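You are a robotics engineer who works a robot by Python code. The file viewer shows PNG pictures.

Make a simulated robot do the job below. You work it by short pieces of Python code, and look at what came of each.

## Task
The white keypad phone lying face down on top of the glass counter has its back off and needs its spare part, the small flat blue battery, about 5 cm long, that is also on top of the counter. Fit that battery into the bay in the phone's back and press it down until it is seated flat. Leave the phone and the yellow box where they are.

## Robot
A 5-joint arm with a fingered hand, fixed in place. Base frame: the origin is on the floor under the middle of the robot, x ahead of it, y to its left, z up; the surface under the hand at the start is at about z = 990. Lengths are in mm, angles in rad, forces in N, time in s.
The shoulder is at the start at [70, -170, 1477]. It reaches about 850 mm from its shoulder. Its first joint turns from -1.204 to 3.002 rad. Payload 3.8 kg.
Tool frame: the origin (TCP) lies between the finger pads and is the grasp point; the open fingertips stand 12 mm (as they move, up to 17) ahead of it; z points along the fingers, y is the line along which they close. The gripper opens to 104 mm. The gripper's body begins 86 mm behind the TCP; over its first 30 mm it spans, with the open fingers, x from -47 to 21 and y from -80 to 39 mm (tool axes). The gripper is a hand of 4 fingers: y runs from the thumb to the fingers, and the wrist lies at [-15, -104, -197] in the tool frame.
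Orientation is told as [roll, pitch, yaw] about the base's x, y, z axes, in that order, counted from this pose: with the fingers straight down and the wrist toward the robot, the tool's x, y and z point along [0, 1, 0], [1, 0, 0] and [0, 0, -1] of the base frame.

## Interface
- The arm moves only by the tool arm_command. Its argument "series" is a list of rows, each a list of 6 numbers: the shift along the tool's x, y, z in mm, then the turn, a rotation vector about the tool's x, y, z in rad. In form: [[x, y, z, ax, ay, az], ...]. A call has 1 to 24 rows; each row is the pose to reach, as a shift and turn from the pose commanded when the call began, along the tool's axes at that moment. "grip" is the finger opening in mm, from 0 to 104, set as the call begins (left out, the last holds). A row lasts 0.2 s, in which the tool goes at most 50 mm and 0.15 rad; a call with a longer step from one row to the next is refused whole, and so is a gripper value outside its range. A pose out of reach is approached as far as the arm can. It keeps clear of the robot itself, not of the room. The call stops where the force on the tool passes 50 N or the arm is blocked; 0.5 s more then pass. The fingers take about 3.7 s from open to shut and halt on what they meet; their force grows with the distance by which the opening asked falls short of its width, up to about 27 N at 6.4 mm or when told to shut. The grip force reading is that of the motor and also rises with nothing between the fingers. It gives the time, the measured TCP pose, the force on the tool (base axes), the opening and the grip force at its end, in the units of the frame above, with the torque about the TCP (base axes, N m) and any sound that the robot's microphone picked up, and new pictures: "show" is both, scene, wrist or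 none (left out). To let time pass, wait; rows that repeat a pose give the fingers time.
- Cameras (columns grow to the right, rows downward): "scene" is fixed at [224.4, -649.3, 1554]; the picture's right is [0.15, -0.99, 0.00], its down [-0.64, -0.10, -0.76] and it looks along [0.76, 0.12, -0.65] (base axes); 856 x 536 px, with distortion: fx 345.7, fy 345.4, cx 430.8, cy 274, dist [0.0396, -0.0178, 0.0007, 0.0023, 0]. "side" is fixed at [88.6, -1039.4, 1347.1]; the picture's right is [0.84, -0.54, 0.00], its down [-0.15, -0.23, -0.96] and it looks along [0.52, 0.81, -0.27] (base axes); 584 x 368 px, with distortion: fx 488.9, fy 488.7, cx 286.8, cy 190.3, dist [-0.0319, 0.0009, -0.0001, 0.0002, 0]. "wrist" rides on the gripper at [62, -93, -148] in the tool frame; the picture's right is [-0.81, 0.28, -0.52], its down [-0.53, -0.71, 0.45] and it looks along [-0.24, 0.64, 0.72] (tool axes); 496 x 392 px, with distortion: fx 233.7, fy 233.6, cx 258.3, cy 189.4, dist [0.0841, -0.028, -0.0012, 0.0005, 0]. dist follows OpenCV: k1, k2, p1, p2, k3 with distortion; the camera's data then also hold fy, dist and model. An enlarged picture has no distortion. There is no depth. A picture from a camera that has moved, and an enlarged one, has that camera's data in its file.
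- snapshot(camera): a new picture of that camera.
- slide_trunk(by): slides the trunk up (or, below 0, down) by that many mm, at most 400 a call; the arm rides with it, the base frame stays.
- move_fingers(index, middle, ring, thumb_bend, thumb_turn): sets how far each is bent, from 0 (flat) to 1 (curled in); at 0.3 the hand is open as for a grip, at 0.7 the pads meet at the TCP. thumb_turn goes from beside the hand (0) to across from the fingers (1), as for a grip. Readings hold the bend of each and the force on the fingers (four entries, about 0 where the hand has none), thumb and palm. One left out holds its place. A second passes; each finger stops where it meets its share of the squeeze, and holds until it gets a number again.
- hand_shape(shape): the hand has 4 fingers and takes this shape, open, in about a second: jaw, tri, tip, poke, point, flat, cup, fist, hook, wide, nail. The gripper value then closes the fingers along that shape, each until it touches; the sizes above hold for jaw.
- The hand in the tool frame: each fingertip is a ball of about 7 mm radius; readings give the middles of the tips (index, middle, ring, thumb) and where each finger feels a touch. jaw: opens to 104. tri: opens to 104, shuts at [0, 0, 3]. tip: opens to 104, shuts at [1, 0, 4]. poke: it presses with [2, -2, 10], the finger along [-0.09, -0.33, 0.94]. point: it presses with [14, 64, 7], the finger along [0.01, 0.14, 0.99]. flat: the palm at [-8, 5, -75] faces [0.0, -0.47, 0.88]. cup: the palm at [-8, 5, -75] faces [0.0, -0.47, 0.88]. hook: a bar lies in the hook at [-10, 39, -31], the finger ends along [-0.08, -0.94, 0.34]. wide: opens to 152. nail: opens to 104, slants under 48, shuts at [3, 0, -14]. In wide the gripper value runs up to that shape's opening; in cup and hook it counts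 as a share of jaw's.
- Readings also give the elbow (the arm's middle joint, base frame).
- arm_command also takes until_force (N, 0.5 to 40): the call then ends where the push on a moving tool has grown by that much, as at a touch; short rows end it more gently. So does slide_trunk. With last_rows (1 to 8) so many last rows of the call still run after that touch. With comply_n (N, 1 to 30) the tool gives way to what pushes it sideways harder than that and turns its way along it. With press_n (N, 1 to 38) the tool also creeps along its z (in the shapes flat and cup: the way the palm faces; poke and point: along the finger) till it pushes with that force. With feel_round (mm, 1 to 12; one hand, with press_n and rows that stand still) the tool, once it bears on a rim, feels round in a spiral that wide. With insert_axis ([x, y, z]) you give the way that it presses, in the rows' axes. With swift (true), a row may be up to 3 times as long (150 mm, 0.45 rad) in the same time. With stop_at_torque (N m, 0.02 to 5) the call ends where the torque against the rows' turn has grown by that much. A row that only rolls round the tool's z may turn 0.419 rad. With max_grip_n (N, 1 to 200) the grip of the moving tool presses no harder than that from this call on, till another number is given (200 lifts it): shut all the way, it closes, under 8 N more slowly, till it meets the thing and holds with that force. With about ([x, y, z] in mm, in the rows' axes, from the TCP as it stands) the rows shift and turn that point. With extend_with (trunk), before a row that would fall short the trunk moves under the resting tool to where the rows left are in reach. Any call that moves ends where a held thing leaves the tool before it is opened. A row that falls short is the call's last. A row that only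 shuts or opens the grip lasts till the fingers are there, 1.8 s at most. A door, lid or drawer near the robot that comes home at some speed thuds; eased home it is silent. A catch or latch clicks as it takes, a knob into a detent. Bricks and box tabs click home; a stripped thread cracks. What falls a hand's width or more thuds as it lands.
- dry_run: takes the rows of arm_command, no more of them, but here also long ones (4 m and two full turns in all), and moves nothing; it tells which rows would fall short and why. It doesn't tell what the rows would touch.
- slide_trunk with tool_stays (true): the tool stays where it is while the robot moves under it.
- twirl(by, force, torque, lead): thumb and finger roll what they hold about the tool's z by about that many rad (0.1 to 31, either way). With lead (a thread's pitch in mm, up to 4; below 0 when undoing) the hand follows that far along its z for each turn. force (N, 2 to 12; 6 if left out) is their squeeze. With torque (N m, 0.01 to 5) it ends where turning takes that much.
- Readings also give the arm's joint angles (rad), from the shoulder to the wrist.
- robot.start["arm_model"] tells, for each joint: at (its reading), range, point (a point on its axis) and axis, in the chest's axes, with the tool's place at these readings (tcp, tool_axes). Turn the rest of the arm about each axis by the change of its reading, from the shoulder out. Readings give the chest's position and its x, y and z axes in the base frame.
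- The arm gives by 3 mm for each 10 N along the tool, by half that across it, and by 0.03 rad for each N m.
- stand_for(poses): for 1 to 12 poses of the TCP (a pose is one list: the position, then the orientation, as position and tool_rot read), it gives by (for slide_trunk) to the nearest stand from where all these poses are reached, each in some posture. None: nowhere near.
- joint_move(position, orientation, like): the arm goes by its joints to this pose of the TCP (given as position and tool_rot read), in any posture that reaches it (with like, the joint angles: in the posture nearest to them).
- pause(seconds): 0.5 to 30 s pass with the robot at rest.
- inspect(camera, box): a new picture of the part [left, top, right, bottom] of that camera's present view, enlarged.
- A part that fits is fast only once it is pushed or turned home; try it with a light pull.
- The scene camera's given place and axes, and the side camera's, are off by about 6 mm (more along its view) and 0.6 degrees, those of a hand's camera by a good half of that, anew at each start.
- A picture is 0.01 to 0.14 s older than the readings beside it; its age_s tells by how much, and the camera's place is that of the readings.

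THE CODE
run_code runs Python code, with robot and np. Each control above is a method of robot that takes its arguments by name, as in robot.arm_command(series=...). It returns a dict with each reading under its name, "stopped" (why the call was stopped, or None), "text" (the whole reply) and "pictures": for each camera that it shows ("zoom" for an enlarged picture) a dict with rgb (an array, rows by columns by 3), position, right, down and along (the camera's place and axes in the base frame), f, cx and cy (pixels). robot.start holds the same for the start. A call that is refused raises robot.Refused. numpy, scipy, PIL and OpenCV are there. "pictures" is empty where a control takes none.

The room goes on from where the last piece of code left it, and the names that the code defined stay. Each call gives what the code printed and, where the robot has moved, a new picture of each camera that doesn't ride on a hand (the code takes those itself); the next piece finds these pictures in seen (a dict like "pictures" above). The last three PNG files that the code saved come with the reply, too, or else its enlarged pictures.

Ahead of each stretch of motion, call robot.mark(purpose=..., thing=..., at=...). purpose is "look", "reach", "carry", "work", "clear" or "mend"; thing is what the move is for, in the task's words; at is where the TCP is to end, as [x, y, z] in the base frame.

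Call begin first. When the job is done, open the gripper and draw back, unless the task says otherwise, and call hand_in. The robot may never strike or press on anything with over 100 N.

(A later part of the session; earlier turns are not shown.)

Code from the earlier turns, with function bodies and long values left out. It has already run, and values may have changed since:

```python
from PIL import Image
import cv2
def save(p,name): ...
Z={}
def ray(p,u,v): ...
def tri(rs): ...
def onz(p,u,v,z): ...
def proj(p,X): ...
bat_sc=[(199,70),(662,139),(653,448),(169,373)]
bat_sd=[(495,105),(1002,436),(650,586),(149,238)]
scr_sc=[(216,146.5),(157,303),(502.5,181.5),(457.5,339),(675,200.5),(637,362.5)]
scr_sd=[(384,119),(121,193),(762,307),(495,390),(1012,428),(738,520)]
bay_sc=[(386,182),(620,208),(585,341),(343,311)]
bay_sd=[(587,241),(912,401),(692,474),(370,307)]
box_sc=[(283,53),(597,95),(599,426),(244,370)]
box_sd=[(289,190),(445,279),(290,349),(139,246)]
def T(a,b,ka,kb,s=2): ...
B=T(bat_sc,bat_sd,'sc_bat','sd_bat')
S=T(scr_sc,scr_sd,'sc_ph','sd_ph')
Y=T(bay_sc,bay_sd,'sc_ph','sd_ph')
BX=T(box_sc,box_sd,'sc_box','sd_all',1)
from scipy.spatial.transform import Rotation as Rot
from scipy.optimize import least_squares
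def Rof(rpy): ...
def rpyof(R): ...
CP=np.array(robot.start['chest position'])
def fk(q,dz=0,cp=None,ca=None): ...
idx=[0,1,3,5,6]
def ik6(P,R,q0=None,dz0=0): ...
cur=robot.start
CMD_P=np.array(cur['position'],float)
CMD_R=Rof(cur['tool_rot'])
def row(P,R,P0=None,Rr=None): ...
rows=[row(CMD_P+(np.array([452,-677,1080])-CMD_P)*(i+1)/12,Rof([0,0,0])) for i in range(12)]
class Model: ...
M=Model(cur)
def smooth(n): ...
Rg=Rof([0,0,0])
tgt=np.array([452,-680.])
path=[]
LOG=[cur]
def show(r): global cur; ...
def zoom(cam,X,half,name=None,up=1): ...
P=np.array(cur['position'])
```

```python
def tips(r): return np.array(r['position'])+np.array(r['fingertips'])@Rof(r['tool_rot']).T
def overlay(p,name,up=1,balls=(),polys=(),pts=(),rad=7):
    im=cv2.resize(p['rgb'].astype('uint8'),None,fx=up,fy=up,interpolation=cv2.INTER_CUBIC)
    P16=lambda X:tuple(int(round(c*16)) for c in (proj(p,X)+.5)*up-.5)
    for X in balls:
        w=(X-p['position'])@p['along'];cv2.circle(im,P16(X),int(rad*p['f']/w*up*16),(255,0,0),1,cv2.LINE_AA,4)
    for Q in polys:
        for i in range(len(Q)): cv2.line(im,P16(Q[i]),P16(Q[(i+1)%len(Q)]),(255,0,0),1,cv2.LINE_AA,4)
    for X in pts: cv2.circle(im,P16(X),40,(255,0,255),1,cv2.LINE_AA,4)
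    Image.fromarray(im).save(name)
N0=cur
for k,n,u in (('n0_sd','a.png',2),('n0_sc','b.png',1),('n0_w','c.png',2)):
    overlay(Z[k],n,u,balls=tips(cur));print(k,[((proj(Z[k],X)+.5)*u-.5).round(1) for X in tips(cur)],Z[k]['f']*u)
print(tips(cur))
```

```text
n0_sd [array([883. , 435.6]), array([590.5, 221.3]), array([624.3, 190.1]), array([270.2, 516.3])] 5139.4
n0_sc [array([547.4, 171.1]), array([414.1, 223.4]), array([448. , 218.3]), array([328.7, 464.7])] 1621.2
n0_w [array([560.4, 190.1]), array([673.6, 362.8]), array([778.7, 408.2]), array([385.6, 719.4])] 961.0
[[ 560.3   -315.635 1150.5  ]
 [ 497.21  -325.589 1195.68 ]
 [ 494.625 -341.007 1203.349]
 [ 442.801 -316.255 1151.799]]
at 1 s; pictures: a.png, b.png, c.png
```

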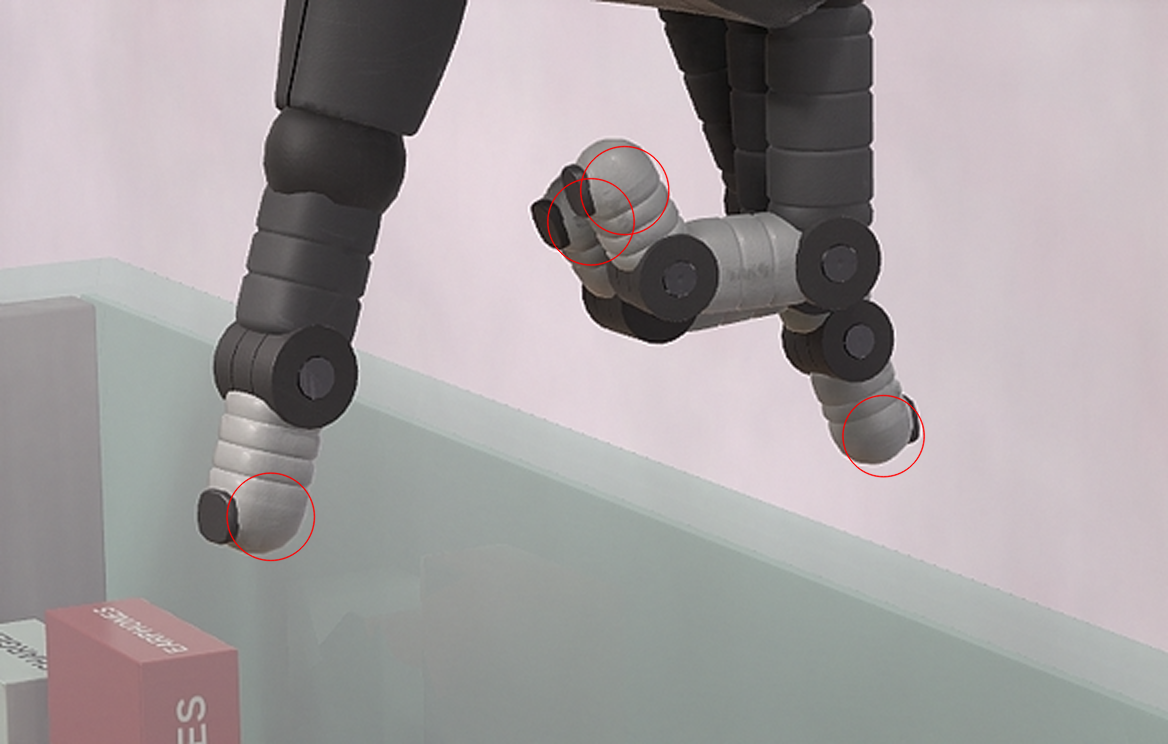

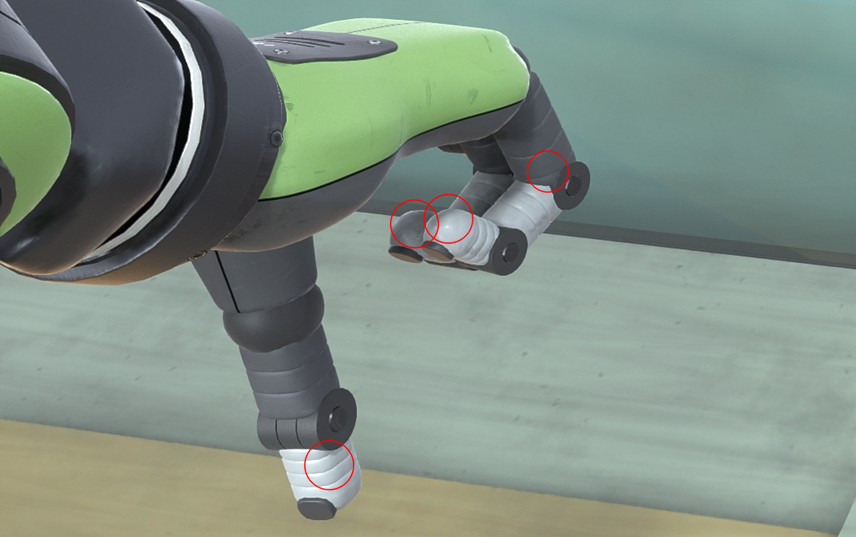

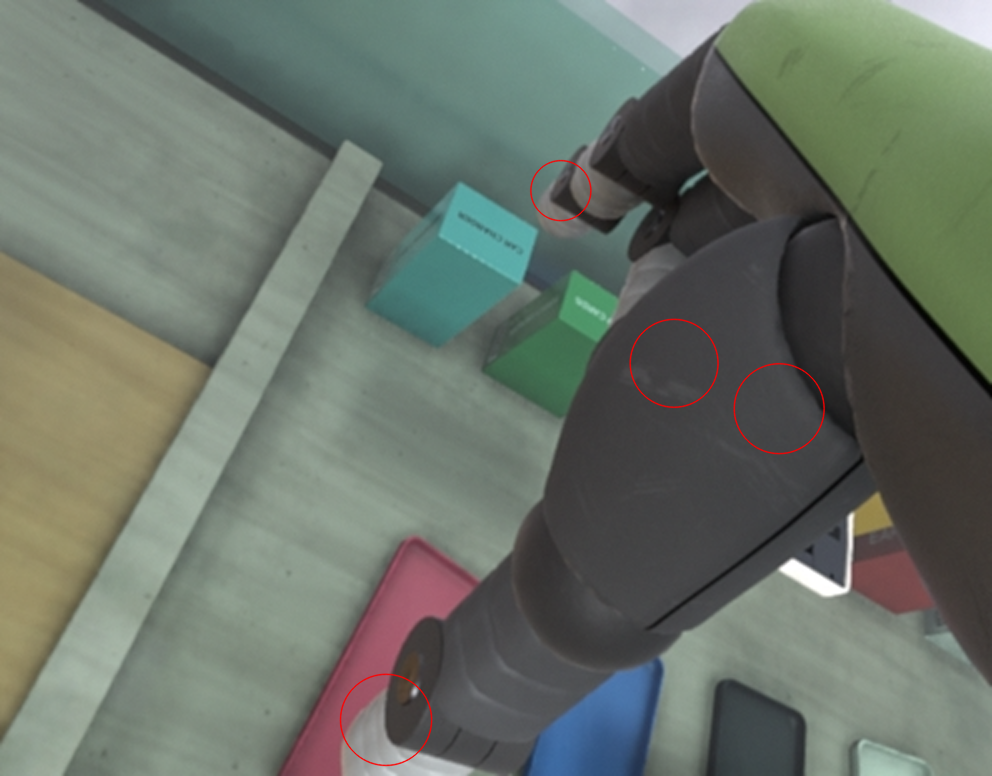

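```python
def camname(k): return 'side' if ('sd' in k) else ('scene' if 'sc' in k else 'wrist')
CI={'scene':0,'side':1,'wrist':2}
def corr(p,c):
    A=np.array([p['right'],p['down'],p['along']]).T
    U,_,V=np.linalg.svd(A);A=U@V
    A2=A@Rot.from_rotvec(c[3:]).as_matrix()
    q=dict(p);q['position']=np.array(p['position'])+A@c[:3];q['right'],q['down'],q['along']=A2.T;return q
un=lambda uv,s:((uv[0]+.5)/s-.5,(uv[1]+.5)/s-.5)
OBS=[]  # (pic, point name or xyz, uv, sigma mm)
for nm,a,b,ka,kb,s,sg in (('B',bat_sc,bat_sd,'sc_bat','sd_bat',2,.3),('S',scr_sc,scr_sd,'sc_ph','sd_ph',2,.12),('Y',bay_sc,bay_sd,'sc_ph','sd_ph',2,.3),('X',box_sc,box_sd,'sc_box','sd_all',1,.6)):
    for i,(u,v) in enumerate(zip(a,b)):
        OBS+= [(ka,f'{nm}{i}',u,sg),(kb,f'{nm}{i}',un(v,s),sg)]
t=tips(N0)
OBS+=[('n0_sd',t[0],un((870,422),2),.5),('n0_sd',t[2],un((615,181),2),.5),('n0_sd',t[3],un((258,505),2),.5),
      ('n0_sc',t[2],(448,233),.5),('n0_sc',t[1],(413,235),.5),('n0_sc',t[3],(330,481),1.2)]
PT={}
for nm,Q in (('B',B),('S',S),('Y',Y),('X',BX)):
    for i,X in enumerate(Q): PT[f'{nm}{i}']=X
FLAT={'B':.15,'S':.05,'Y':.15,'X':.3}
def bundle():
    global C,PT
    names=list(PT)
    def f(x,rep=False):
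        c=x[:18].reshape(3,6)*[1,1,1,.001,.001,.001];P=dict(zip(names,x[18:].reshape(-1,3)))
        res=list((c/np.array([[3.5,3.5,6,.006,.006,.006]]*2+[[2,2,3.5,.004,.004,.004]])).ravel())
        cams={k:corr(Z[k],c[CI[camname(k)]]) for k in set(o[0] for o in OBS)}
        for k,n,uv,sg in OBS:
            p=cams[k];X=P[n] if isinstance(n,str) else n
            e=(proj(p,X)-uv)*((X-p['position'])@p['along'])/p['f'];res+=list(e/sg)
            if rep and np.abs(e/sg).max()>1.5: print(k,n,e)
        for g,sg in FLAT.items():
            zz=np.array([P[n][2] for n in names if n[0]==g]);res+=list((zz-zz.mean())/sg)
        return np.array(res)
    o=least_squares(f,np.r_[np.zeros(18),np.array([PT[n] for n in names]).ravel()]);f(o.x,True)
    C=o.x[:18].reshape(3,6)*[1,1,1,.001,.001,.001];PT=dict(zip(names,o.x[18:].reshape(-1,3)))
    sd=np.sqrt(np.diag(np.linalg.inv(o.jac.T@o.jac)))
    print('cost',o.cost);print(C*[1,1,1,1e3,1e3,1e3])
    for g in 'BYX':
        Q=np.array([PT[f'{g}{i}'] for i in range(4)]);d=Q[0]-Q[1]+Q[3]-Q[2]
        j=18+3*names.index(g+'0')
        print(g,Q.mean(0),[float(np.linalg.norm(Q[i]-Q[(i+1)%4]).round(2)) for i in range(4)],'yaw',np.arctan2(-d[0],d[1]).round(4),'sd',sd[j:j+3])
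    d=PT['S0']-PT['S4']+PT['S1']-PT['S5'];print('phone yaw',np.arctan2(-d[0],d[1]),PT['S0'][2])
bundle()
CZ=lambda k:corr(Z[k],C[CI[camname(k)]])
```

```text
cost 8.714457705688124
[[-1.956 -0.465  5.747  1.094 -1.301  7.208]
 [ 1.637  0.538 -3.95  -1.871  0.451  1.251]
 [ 0.     0.    -0.    -0.    -0.     0.   ]]
B [ 459.013 -672.581 1023.867] [50.86, 32.39, 50.78, 32.64] yaw -0.0028 sd [1.488 1.488 1.088]
Y [ 627.352 -515.157 1000.12 ] [52.49, 34.72, 52.53, 34.54] yaw 0.0049 sd [1.578 1.278 1.121]
X [ 489.035 -672.949 1018.971] [89.91, 89.54, 89.96, 89.71] yaw 0.0 sd [1.651 1.509 1.189]
phone yaw 0.0009142293525537216 1000.7378571317324
at 1 s; pictures: none, as the robot has not moved
```

```python
from scipy.spatial.transform import Slerp
def plan(xy,rpy,n,bias=0,prof=None):
    M=Model(cur);R1=Rof(rpy);sl=Slerp([0,1],Rot.from_matrix([CMD_R,R1]))
    b0=CMD_P[2]-M.zon(*CMD_P[:2],CMD_R);out=[]
    for s in (smooth(n) if prof is None else prof):
        p=CMD_P[:2]+(np.array(xy)-CMD_P[:2])*s;R=sl(min(s,1)).as_matrix()
        out.append((np.r_[p,M.zon(*p,R)+b0*(1-s)+bias*s],R))
    return out
def dry(path): return robot.dry_run(series=[row(*x) for x in path])['text'].split('\n')[0]
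def go(path,**kw):
    global CMD_P,CMD_R
    r=robot.arm_command(series=[row(*x) for x in path],**kw);CMD_P,CMD_R=np.array(path[-1][0]),path[-1][1];show(r);print('cmd',CMD_P,rpyof(CMD_R));return r
path=plan([459,-674.5],[-.12,0,0],14,bias=1.5)
print(np.array([p for p,R in path]));d=dry(path);print(d)
if d.startswith('every'):
    go(path,grip=43)
    P=np.array(cur['position']);N1=cur
    Z['n1_sd']=zoom('side',P+[0,0,15],60,'a.png',2);Z['n1_w']=zoom('wrist',P+[0,0,-40],150,'c.png',2)
    overlay(CZ('n1_sd'),'a.png',2,balls=tips(cur))
```

```text
[[ 501.078 -320.635 1151.772]
 [ 499.335 -335.292 1146.808]
 [ 496.658 -357.801 1139.633]
 [ 493.235 -386.592 1131.346]
 [ 489.251 -420.094 1123.27 ]
 [ 484.894 -456.737 1116.902]
 [ 480.35  -494.95  1113.688]
 [ 475.806 -533.163 1114.719]
 [ 471.449 -569.806 1120.478]
 [ 467.465 -603.308 1130.68 ]
 [ 464.042 -632.099 1144.108]
 [ 461.365 -654.608 1158.422]
 [ 459.622 -669.265 1170.044]
 [ 459.    -674.5   1174.731]]
every row is in reach
clock: 4.3
position: [461.2, -675.9, 1177.6]
tool_rot: [-0.117, 0.001, -0.002]
wrist_force: [-0.4, 0.6, -0.4]
moment: [0.0, 0.0, 0.01]
gripper_width: 43.8
grasp_force: 0.0
shape: nail
bend: [0.63, 0.93, 0.95, 0.41, 1.0]
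finger forces: [0.0, 0.0, 0.0, 0.0, 0.0, 0.0]
fingertips: [[1.2, 29.0, -13.6], [-9.2, -4.1, -46.8], [-24.5, -6.4, -55.0], [1.3, -28.7, -15.2]]
joint angles: [-0.962, 1.925, 0.0, 0.981, 0.0, 0.482, 1.857]
elbow: [185.5, -489.2, 1518.8]
joints allow a turn about the tool's z of: [0.0, 0.0]
trunk travel left (down, up): [-929.0, 11.0]
chest position: [-6.5, -9.0, 1477.8]
chest axes: [[1.0, -0.0001, 0.0037], [0.0001, 1.0, 0.006], [-0.0037, -0.006, 1.0]]
cmd [ 459.    -674.5   1174.731] [-0.12  0.    0.  ]
at 4 s; pictures: scene, side, c.png, a.png
```

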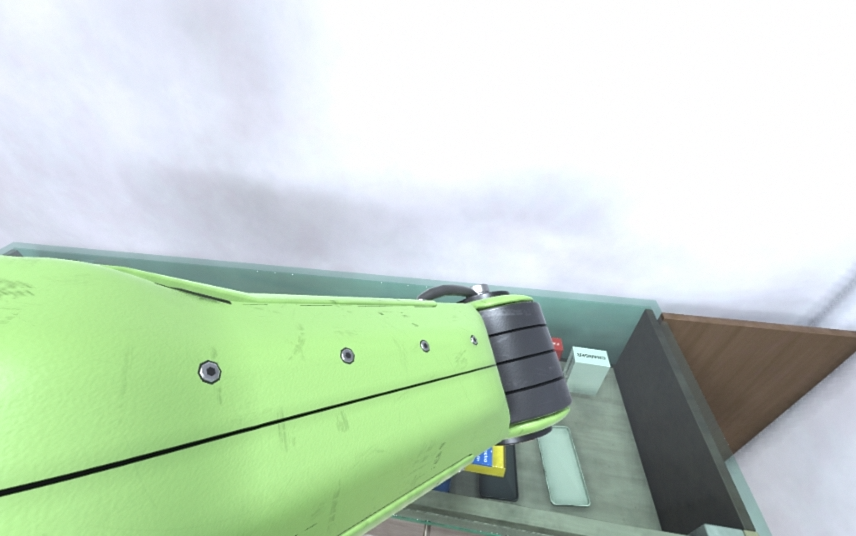

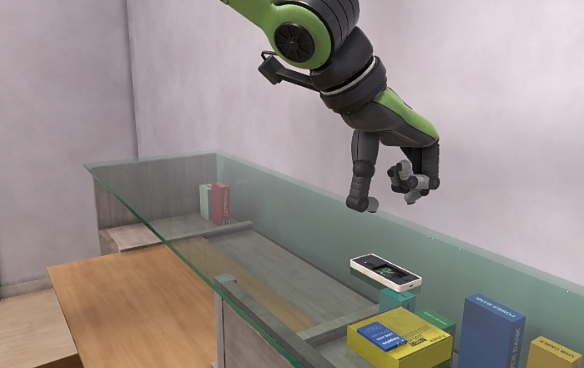

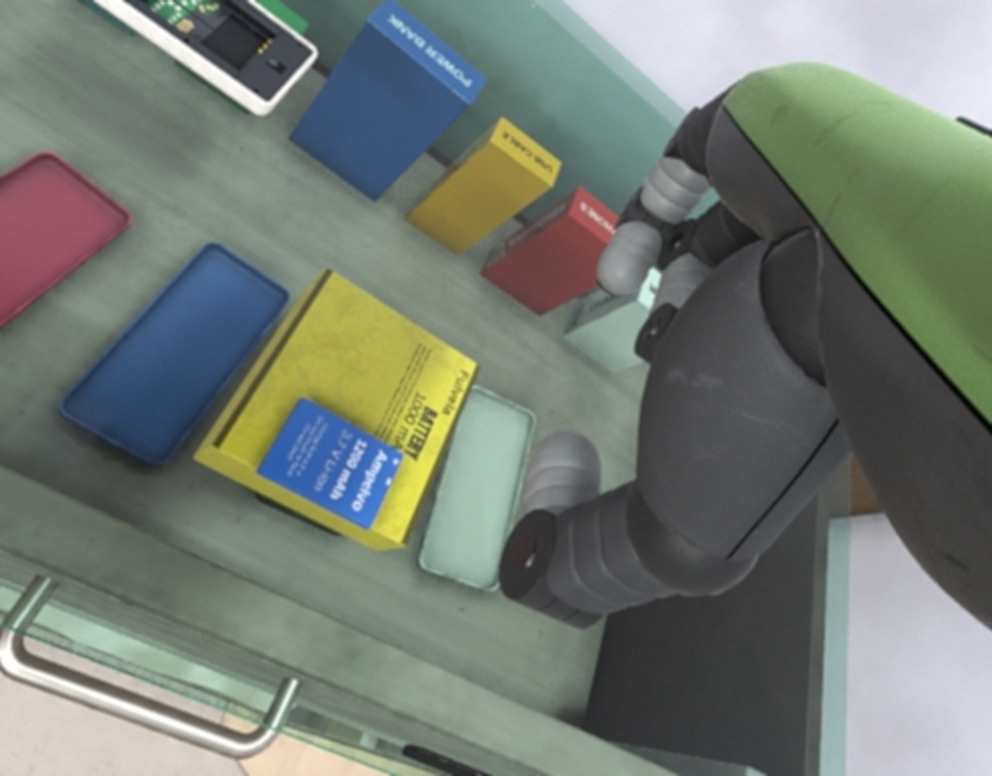

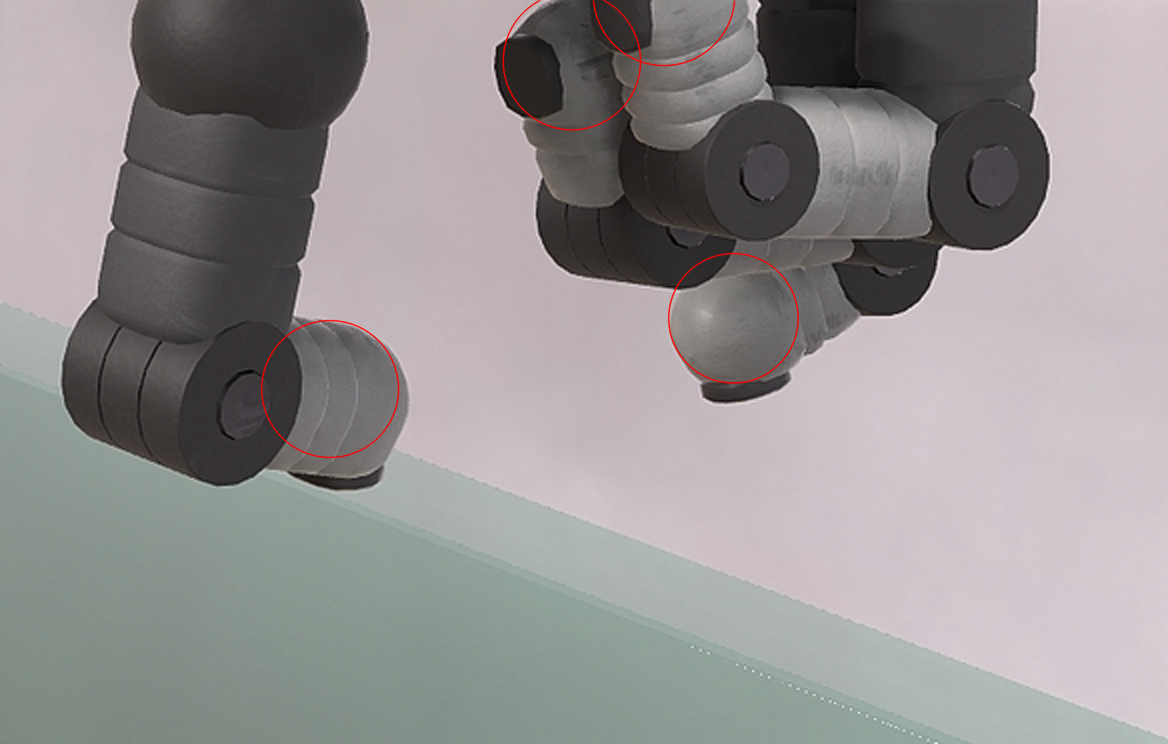

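```python
G=lambda g,n=4:np.array([PT[f'{g}{i}'] for i in range(n)])
Z['w1_bat']=zoom('wrist',G('B').mean(0),45);Z['w1_ph']=zoom('wrist',G('S',6).mean(0),85)
Z['n1b_sd']=zoom('side',np.array(cur['position'])+[0,0,32],60)
overlay(CZ('w1_bat'),'a.png',2,polys=[G('B')]);overlay(CZ('w1_ph'),'b.png',2,pts=G('S',6));overlay(CZ('n1b_sd'),'c.png',2)
print([((proj(CZ('n1b_sd'),X)+.5)*2-.5).round(1) for X in tips(cur)])
```

```text
[array([720.5, 478.7]), array([561.3, 225.3]), array([652.2, 160. ]), array([323. , 548.3])]
at 4 s; pictures: a.png, b.png, c.png
```

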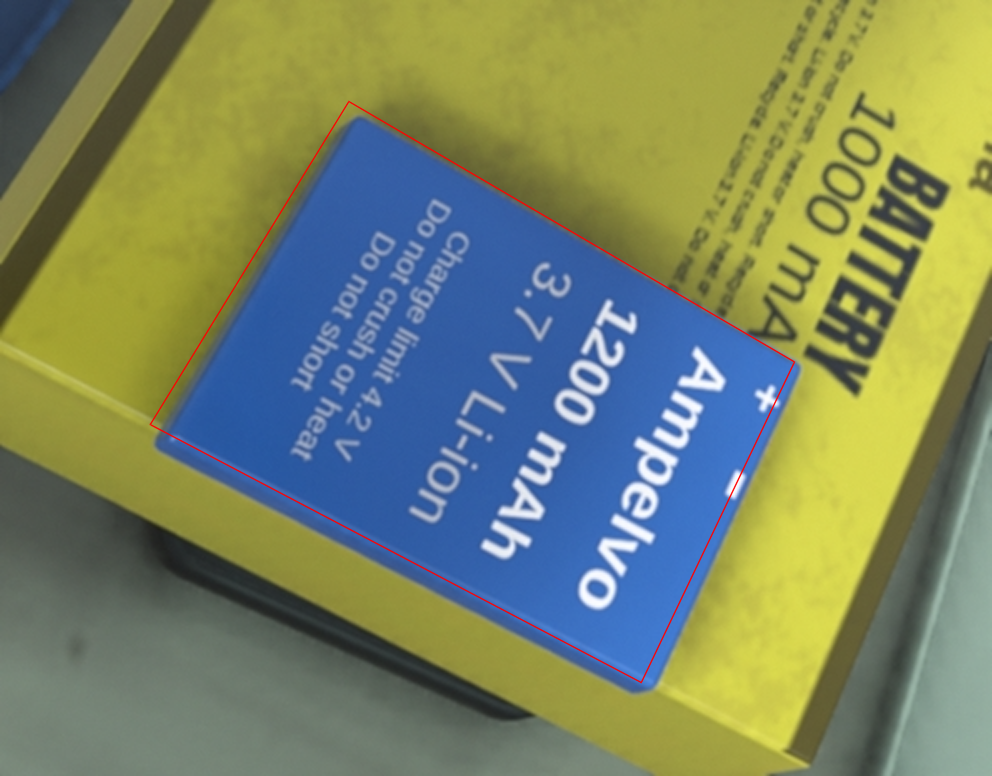

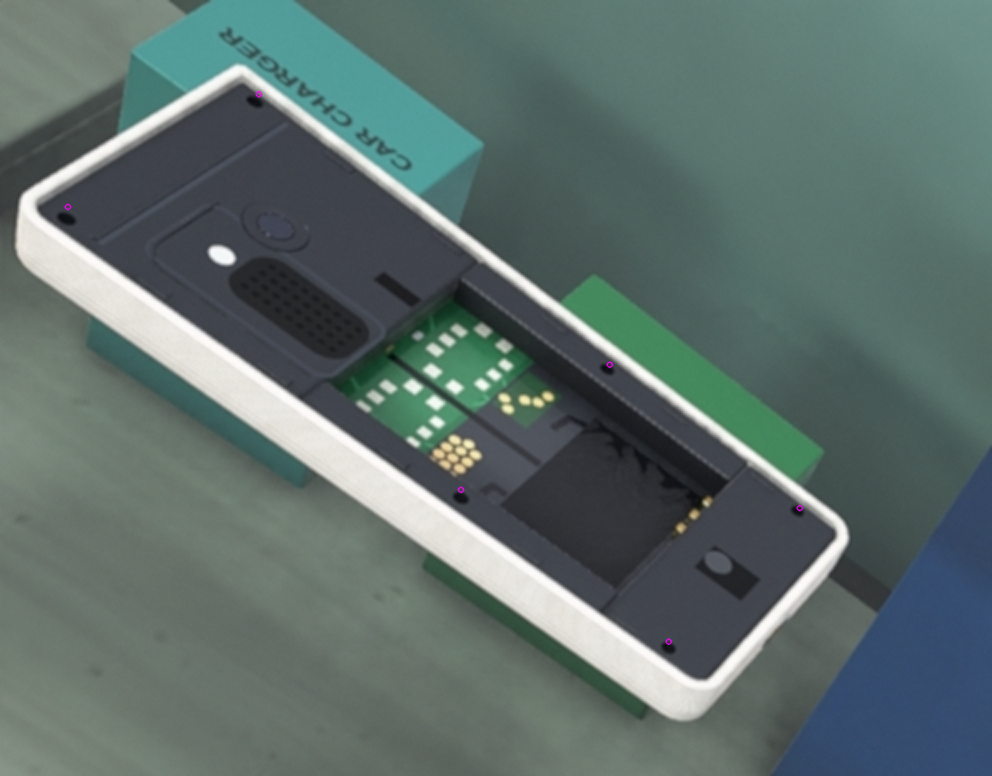

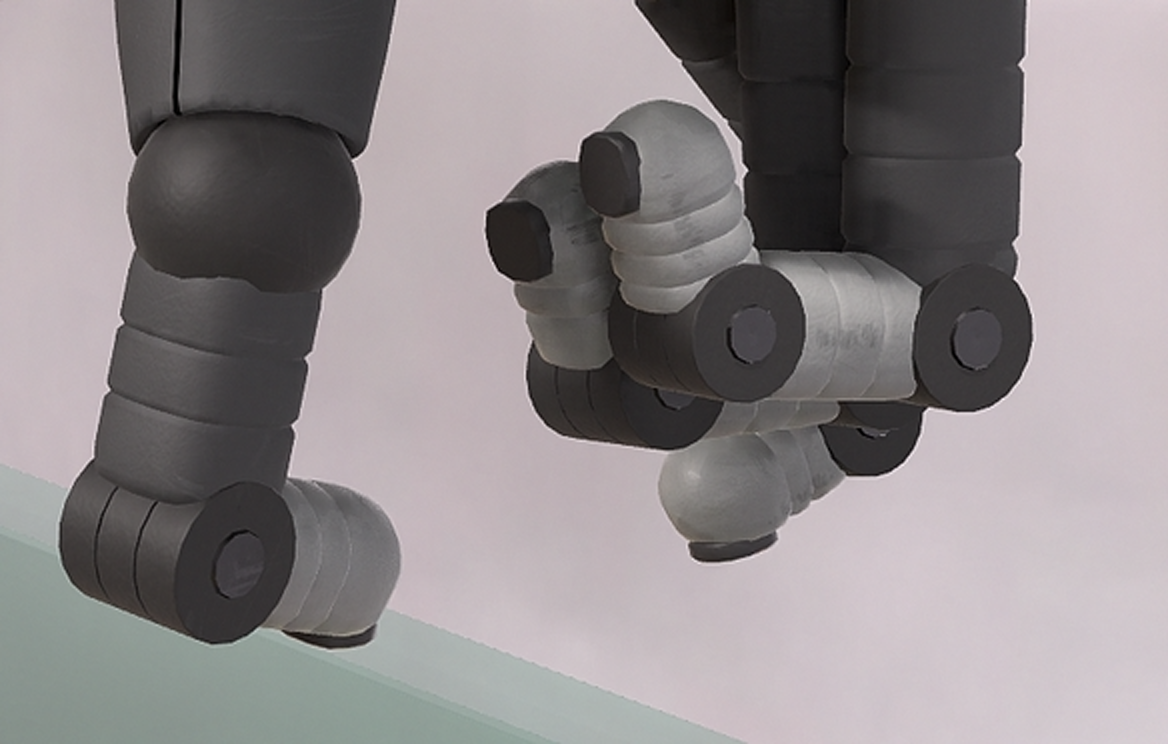

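```python
t=tips(N1)
OBS+=[('n1b_sd',t[0],un((724,486),2),.6),('n1b_sd',t[2],un((668,168),2),.6),('n1b_sd',t[1],un((568,227),2),.6),('n1b_sd',t[3],un((326,555),2),.6)]
for i,uv in enumerate([(360,114),(804,367),(652,689),(164,439)]): OBS.append(('w1_bat',f'B{i}',un(uv,2),.3))
for i,uv in enumerate([(255,100.5),(66.5,218),(607.5,368),(460.5,497),(798.5,510),(668,647)]): OBS.append(('w1_ph',f'S{i}',un(uv,2),.2))
OBS+=[('n1_w',t[0],un((621,271),2),.6),('n1_w',t[3],un((566,466),2),.6)]
bundle();print(tips(cur),tips(cur)[[0,3]].mean(0))
K='fingertips at the last pose, as now bent (base frame)'
def cmd_tips(extra=np.zeros(3),n=10):
    acc=[]
    for k in range(n):
        d=np.ones(3)*(k+.5)/n
        acc.append(np.array(robot.dry_run(series=[list(np.r_[CMD_R.T@d+extra,0,0,0])])[K])-d)
    return np.mean(acc,0)
import time;t0=time.time();ct=cmd_tips();print(ct,time.time()-t0)
print('cmd tcp',(ct-np.array(cur['fingertips'])@CMD_R.T),CMD_P)
M0=Model(N0);p,R=M0.fk(np.array(cur['joint angles']));print('model',p,rpyof(R),cur['position'],cur['tool_rot'])
p,R=fk(np.array(cur['joint angles']));print('nominal',p,rpyof(R))
```

```text
n1b_sd [ 454.822 -693.799 1235.09 ] [-0.927 -0.237]
cost 21.745683734937785
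[[-1.398  1.703  8.025  6.343 -5.108  5.179]
 [ 2.741  0.642  0.215 -1.163 -0.78  -3.105]
 [ 0.398 -5.214  0.083 -6.107 -3.029  2.446]]
B [ 460.806 -671.122 1024.936] [50.54, 32.36, 50.45, 32.59] yaw 0.0013 sd [0.577 0.434 0.688]
Y [ 628.479 -513.558 1001.328] [52.29, 34.72, 52.32, 34.55] yaw 0.008 sd [1.009 0.672 0.83 ]
X [ 490.803 -671.293 1020.028] [89.45, 89.32, 89.42, 89.49] yaw 0.0036 sd [0.885 0.672 0.85 ]
phone yaw 0.0041178987993008755 1001.9096125415059
[[ 490.219 -673.179 1190.938]
 [ 457.14  -679.566 1225.158]
 [ 454.822 -693.799 1235.09 ]
 [ 432.521 -672.777 1192.573]] [ 461.37  -672.978 1191.755]
[[ 489.  -670.4 1188.8]
 [ 456.  -676.2 1222.7]
 [ 453.  -691.1 1232.6]
 [ 431.  -670.2 1189.7]] 0.42518091201782227
cmd tcp [[ 460.    -673.219 1175.441]
 [ 460.1   -672.669 1175.135]
 [ 459.4   -673.36  1175.063]
 [ 459.7   -673.31  1174.765]] [ 459.    -674.5   1174.731]
model [ 460.697 -675.393 1176.274] [-0.117  0.001 -0.003] [461.2, -675.9, 1177.6] [-0.117, 0.001, -0.002]
nominal [ 463.392 -668.978 1178.288] [-0.123  0.003 -0.005]
at 4 s; pictures: scene, side
```

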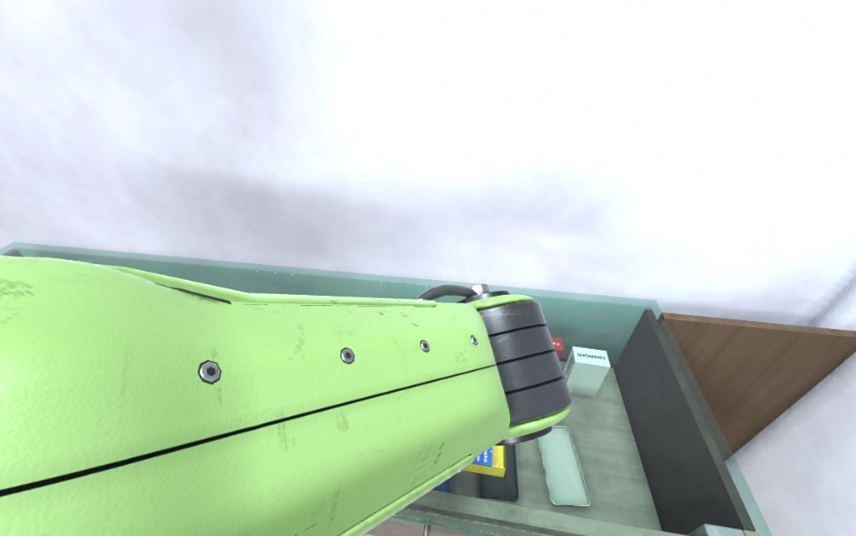

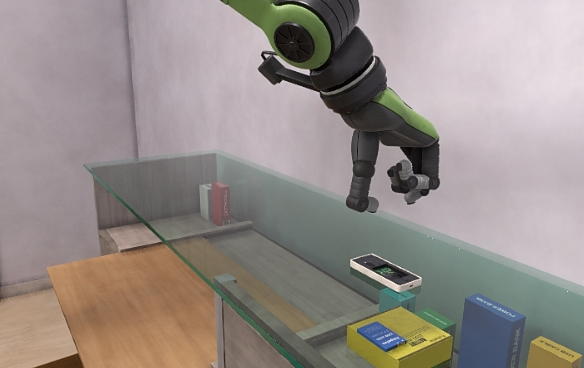

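```python
def slide(by,**kw):
    global CMD_P
    r=robot.slide_trunk(by=by,**kw);show(r)
    CMD_P=(cmd_tips()-np.array(cur['fingertips'])@CMD_R.T).mean(0);print('cmd',CMD_P);return r
slide(-154);N2=cur
print(tips(cur))
c=G('B').mean(0)+[0,0,8]
Z['n2_sd']=zoom('side',c,60);Z['n2_w']=zoom('wrist',c,55)
overlay(CZ('n2_sd'),'a.png',2,balls=tips(cur)[[0,3]],polys=[G('B')]);overlay(CZ('n2_w'),'b.png',2,balls=tips(cur)[[0,3]],polys=[G('B')])
```

```text
clock: 6.6
position: [461.6, -675.8, 1023.4]
tool_rot: [-0.118, -0.001, -0.002]
wrist_force: [0.2, 0.3, -0.3]
moment: [-0.02, 0.01, -0.01]
gripper_width: 43.8
grasp_force: 0.1
shape: nail
bend: [0.63, 0.93, 0.95, 0.41, 1.0]
finger forces: [0.1, 0.1, 0.0, 0.0, 0.0, 0.0]
fingertips: [[1.2, 29.0, -13.6], [-9.2, -4.1, -46.8], [-24.5, -6.4, -55.0], [1.3, -28.7, -15.2]]
joint angles: [-0.962, 1.925, 0.0, 0.979, 0.0, 0.483, 1.855]
elbow: [183.8, -488.2, 1363.3]
trunk travel left (down, up): [-775.0, 165.0]
chest position: [-5.8, -8.0, 1323.9]
chest axes: [[1.0, -0.0001, 0.0038], [0.0, 1.0, 0.0057], [-0.0038, -0.0057, 1.0]]
cmd [ 459.75  -672.14  1023.876]
[[ 490.592 -673.065 1036.793]
 [ 457.445 -679.418 1070.954]
 [ 455.107 -693.642 1080.895]
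 [ 432.891 -672.662 1038.313]]
at 7 s; pictures: scene, side, a.png, b.png
```

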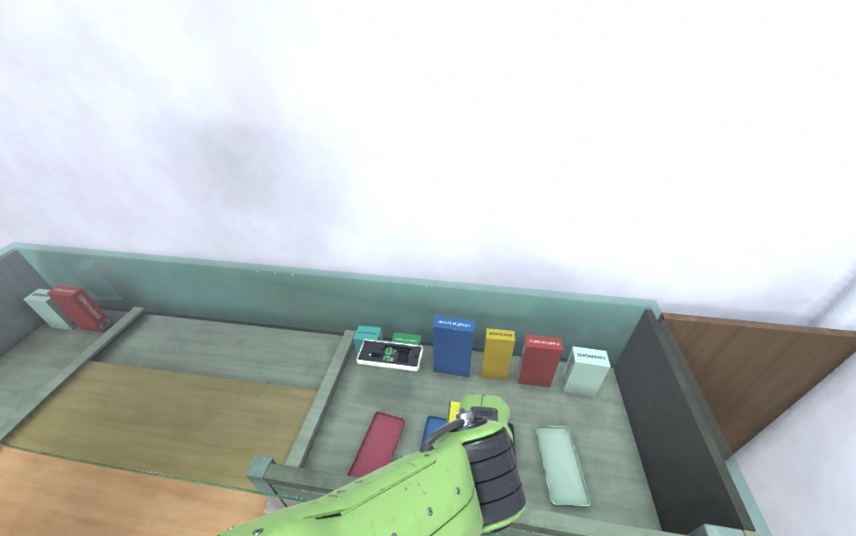

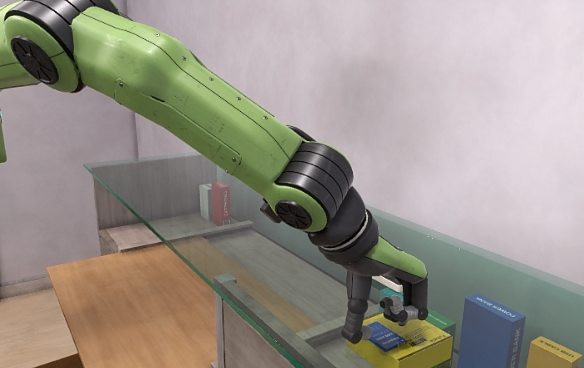

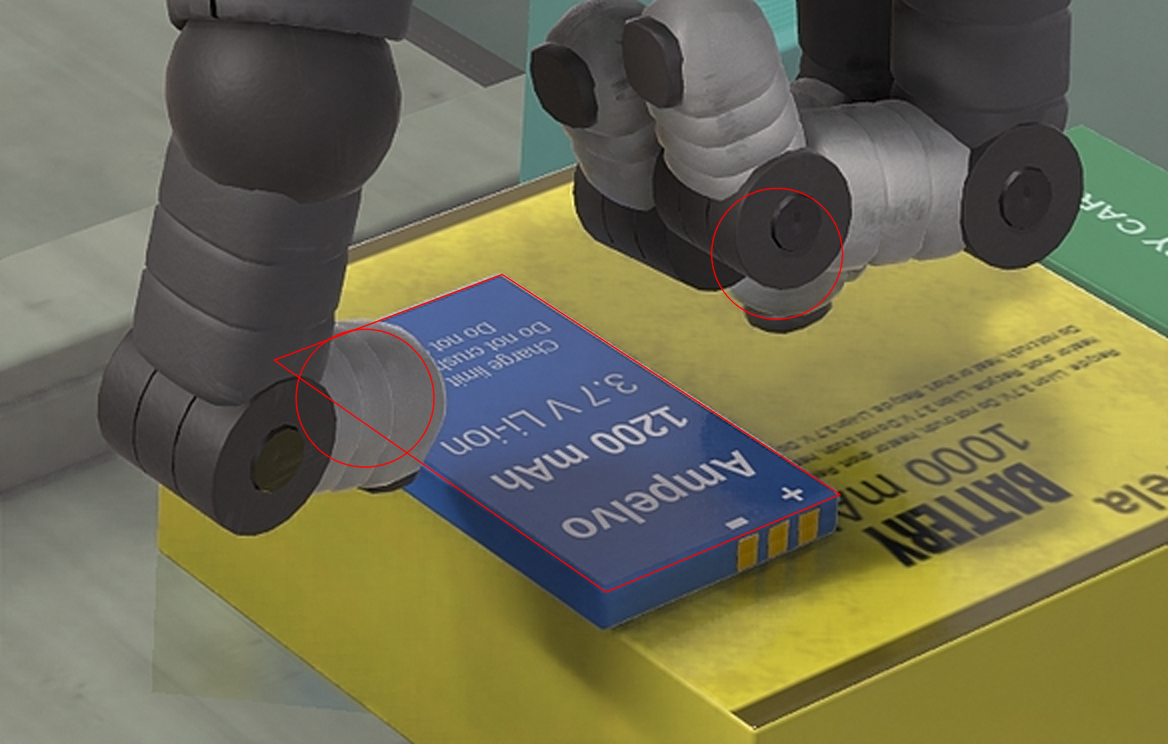

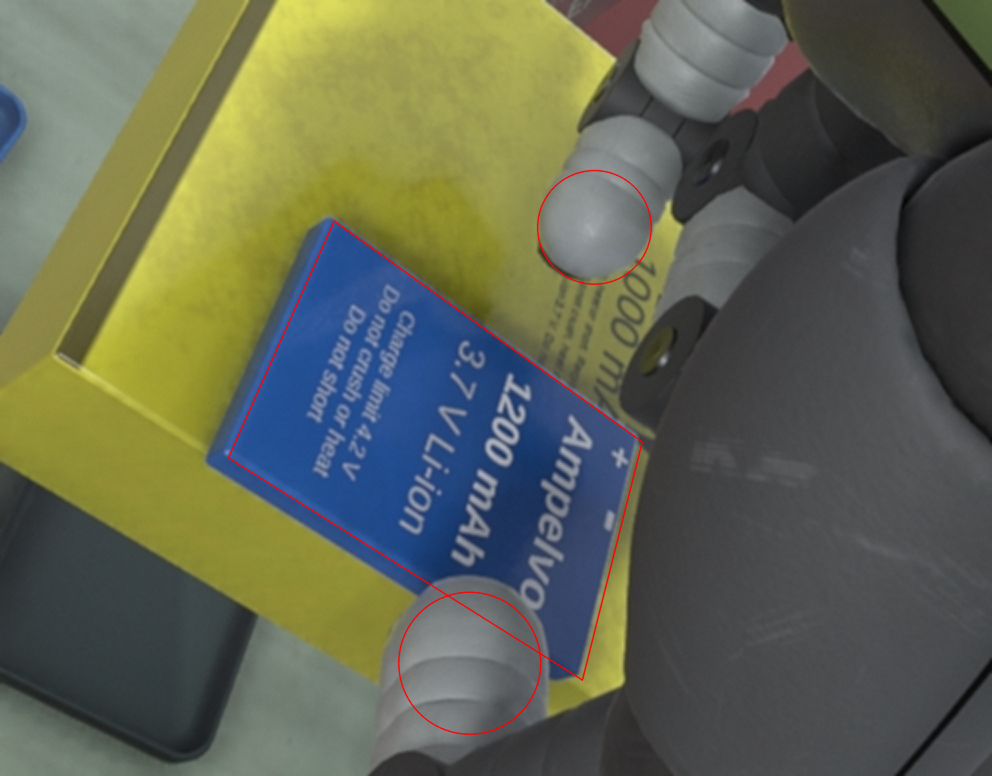

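```python
from scipy.optimize import brentq
def plan3(dP,n,dpitch=0,dyaw=0,dbias=0,prof=None):
    """relative move; the roll is left free so that the 5-joint arm can follow"""
    M=Model(cur);r0=rpyof(CMD_R);b0=CMD_P[2]-M.zon(*CMD_P[:2],CMD_R);out=[];ro=r0[0]
    for s in (smooth(n) if prof is None else prof):
        P=CMD_P+np.array(dP,float)*s
        g=lambda r:M.zon(P[0],P[1],Rof([r,r0[1]+dpitch*s,r0[2]+dyaw*s]))+b0+dbias*s-P[2]
        for _ in range(5):
            g0=g(ro);ro-=g0/((g(ro-1e-3)-g0)/-1e-3)
        out.append((P,Rof([ro,r0[1]+dpitch*s,r0[2]+dyaw*s])))
    return out
def band(path):
    ok=[]
    for d in np.arange(-10,10.1,1):
        pp=[(P+[0,0,d*(i+1)/len(path)],R) for i,(P,R) in enumerate(path)]
        if dry(pp).startswith('every'): ok.append(float(d))
    return ok
M=Model(cur);print('b0',CMD_P[2]-M.zon(*CMD_P[:2],CMD_R))
path=plan3([0,1.2,-8],6);print([(p,rpyof(R)) for p,R in path][-1]);print(dry(path));print(band(path))
print(band([(CMD_P,CMD_R)]*3))
```

```text
b0 7.20364356350251
(array([ 459.75 , -670.94 , 1015.876]), array([-0.149,  0.   ,  0.   ]))
every row is in reach
[-5.0, -4.0, -3.0, -2.0, -1.0, 0.0, 1.0, 2.0, 3.0, 4.0, 5.0, 6.0, 7.0, 8.0]
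[-6.0, -5.0, -4.0, -3.0, -2.0, -1.0, 0.0, 1.0, 2.0, 3.0, 4.0, 5.0]
at 7 s; pictures: scene, side
```

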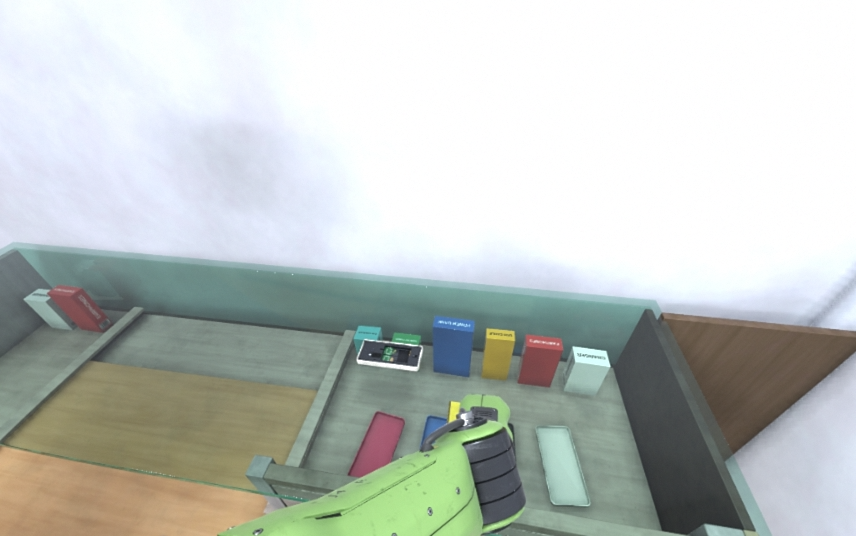

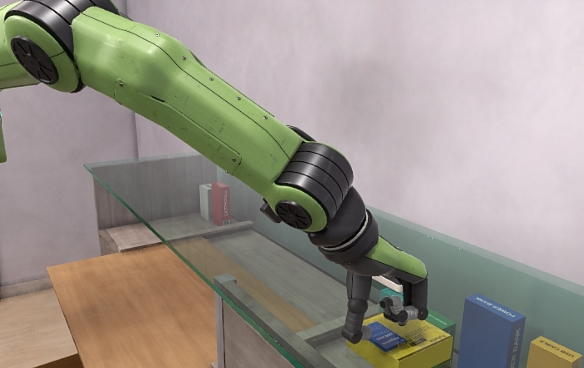

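```python
def sync():
    global CMD_P
    CMD_P=(cmd_tips()-np.array(cur['fingertips'])@CMD_R.T).mean(0);print('cmd now',CMD_P)
path=plan3([0,1.2,-8.5],8,dbias=1,prof=[.12,.32,.52,.68,.8,.88,.95,1])
go(path,until_force=2.5);sync();print(tips(cur));N3=cur
c=G('B').mean(0)+[0,0,5]
Z['n3_sd']=zoom('side',c,50);Z['n3_w']=zoom('wrist',c,45)
overlay(CZ('n3_sd'),'a.png',2,balls=tips(cur)[[0,3]],polys=[G('B')]);overlay(CZ('n3_w'),'b.png',2,balls=tips(cur)[[0,3]],polys=[G('B')])
```

```text
clock: 8.6
position: [459.8, -673.8, 1015.5]
tool_rot: [-0.15, -0.004, -0.001]
wrist_force: [0.5, -0.1, 0.4]
moment: [0.0, -0.01, 0.0]
gripper_width: 43.8
grasp_force: 0.1
shape: nail
bend: [0.63, 0.93, 0.95, 0.41, 1.0]
finger forces: [0.8, 0.0, 0.1, 0.1, 0.1, 0.0]
fingertips: [[1.2, 29.0, -13.6], [-9.2, -4.1, -46.8], [-24.5, -6.4, -55.0], [1.3, -28.7, -15.2]]
touch: [[4.9, 25.3, -7.6], -, -, -]
joint angles: [-0.965, 1.922, 0.0, 1.019, 0.0, 0.417, 1.831]
elbow: [182.5, -485.4, 1364.3]
joints allow a turn about the tool's z of: [0.0, 0.0]
trunk travel left (down, up): [-775.0, 165.0]
chest position: [-5.7, -8.3, 1323.9]
chest axes: [[1.0, -0.0001, 0.0037], [0.0001, 1.0, 0.0059], [-0.0037, -0.0059, 1.0]]
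cmd [ 459.75  -670.94  1015.376] [-0.156  0.     0.   ]
cmd now [ 459.75  -670.987 1015.335]
[[ 488.75  -670.61  1028.884]
 [ 455.507 -675.899 1063.133]
 [ 453.152 -689.799 1073.518]
 [ 431.044 -670.214 1030.22 ]]
at 9 s; pictures: scene, side, a.png, b.png
```

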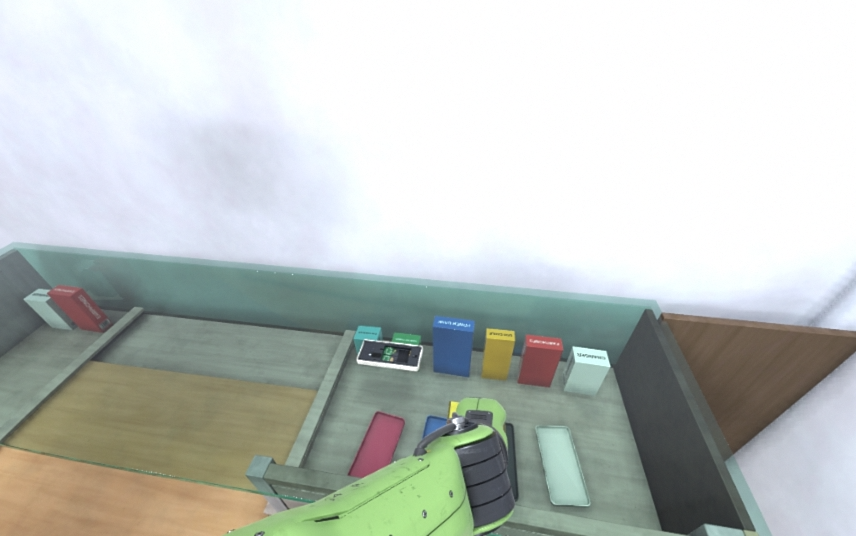

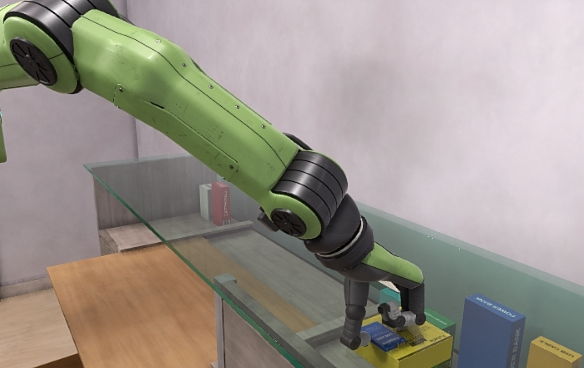

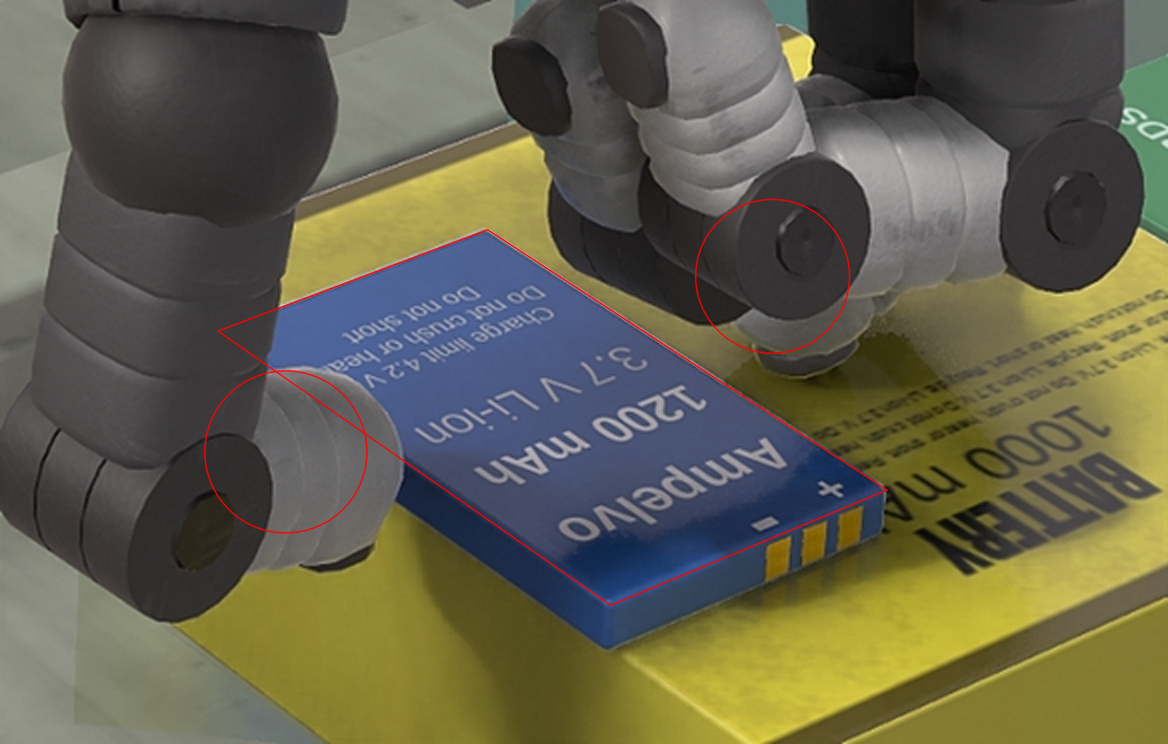

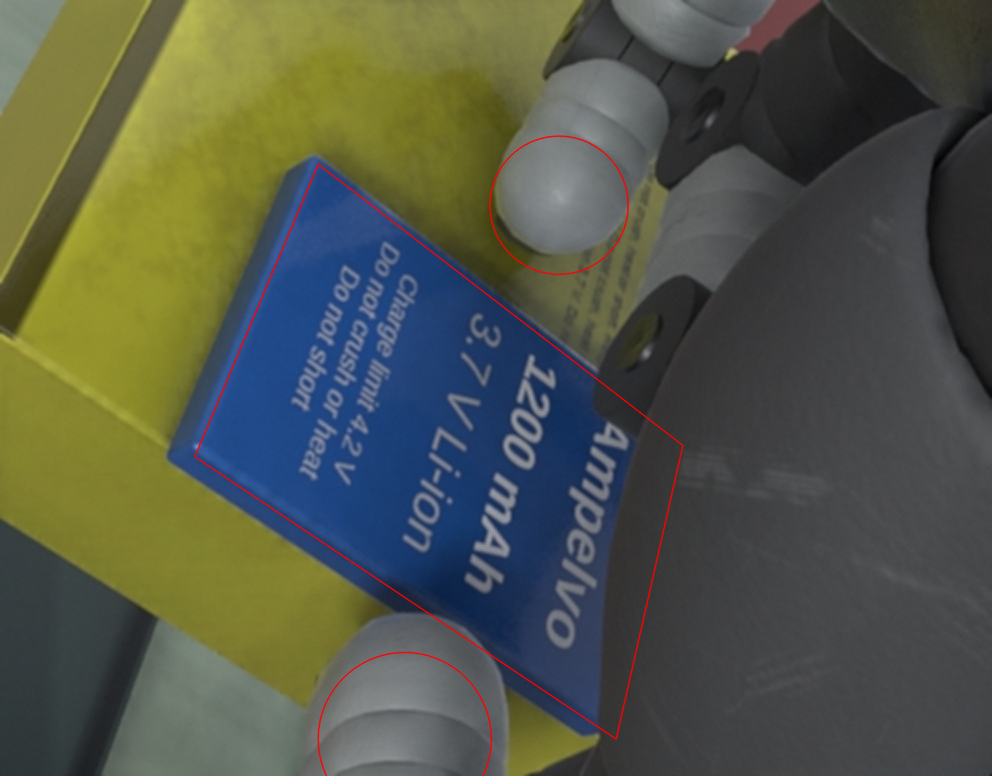

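```python
go([(CMD_P,CMD_R)]*4,grip=0,max_grip_n=5,press_n=2);sync();print(tips(cur));N4=cur
Z['n4_sd']=zoom('side',c,50);Z['n4_w']=zoom('wrist',c,45)
overlay(CZ('n4_sd'),'a.png',2,polys=[G('B')]);overlay(CZ('n4_w'),'b.png',2,polys=[G('B')])
```

```text
clock: 10.5
position: [459.4, -673.3, 1015.8]
tool_rot: [-0.152, -0.004, -0.001]
wrist_force: [-1.1, 0.7, 3.4]
mean force: [-1.55, 0.19, 2.84]
moment: [0.02, 0.01, 0.01]
gripper_width: 28.2
grasp_force: 5.0
shape: nail
bend: [0.71, 0.99, 1.0, 0.5, 1.0]
finger forces: [6.0, 0.1, 0.1, 0.0, 6.9, 0.0]
fingertips: [[1.7, 20.8, -14.6], [-8.8, -3.0, -55.7], [-24.5, -5.8, -64.2], [2.7, -23.4, -14.9]]
touch: [[1.3, 16.2, -9.0], -, -, [0.1, -17.0, -9.2]]
joint angles: [-0.965, 1.922, 0.0, 1.019, 0.0, 0.415, 1.833]
elbow: [182.5, -485.4, 1364.3]
joints allow a turn about the tool's z of: [0.0, 0.0]
trunk travel left (down, up): [-775.0, 165.0]
chest position: [-6.3, -7.8, 1323.9]
chest axes: [[1.0, -0.0002, 0.0042], [0.0002, 1.0, 0.0055], [-0.0042, -0.0055, 1.0]]
cmd [ 459.75  -670.987 1015.335] [-0.156  0.     0.   ]
cmd now [ 461.    -670.76  1015.206]
[[ 480.147 -669.43  1030.057]
 [ 456.174 -673.561 1072.178]
 [ 453.317 -687.791 1082.946]
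 [ 435.948 -668.352 1030.026]]
at 11 s; pictures: scene, side, a.png, b.png
```

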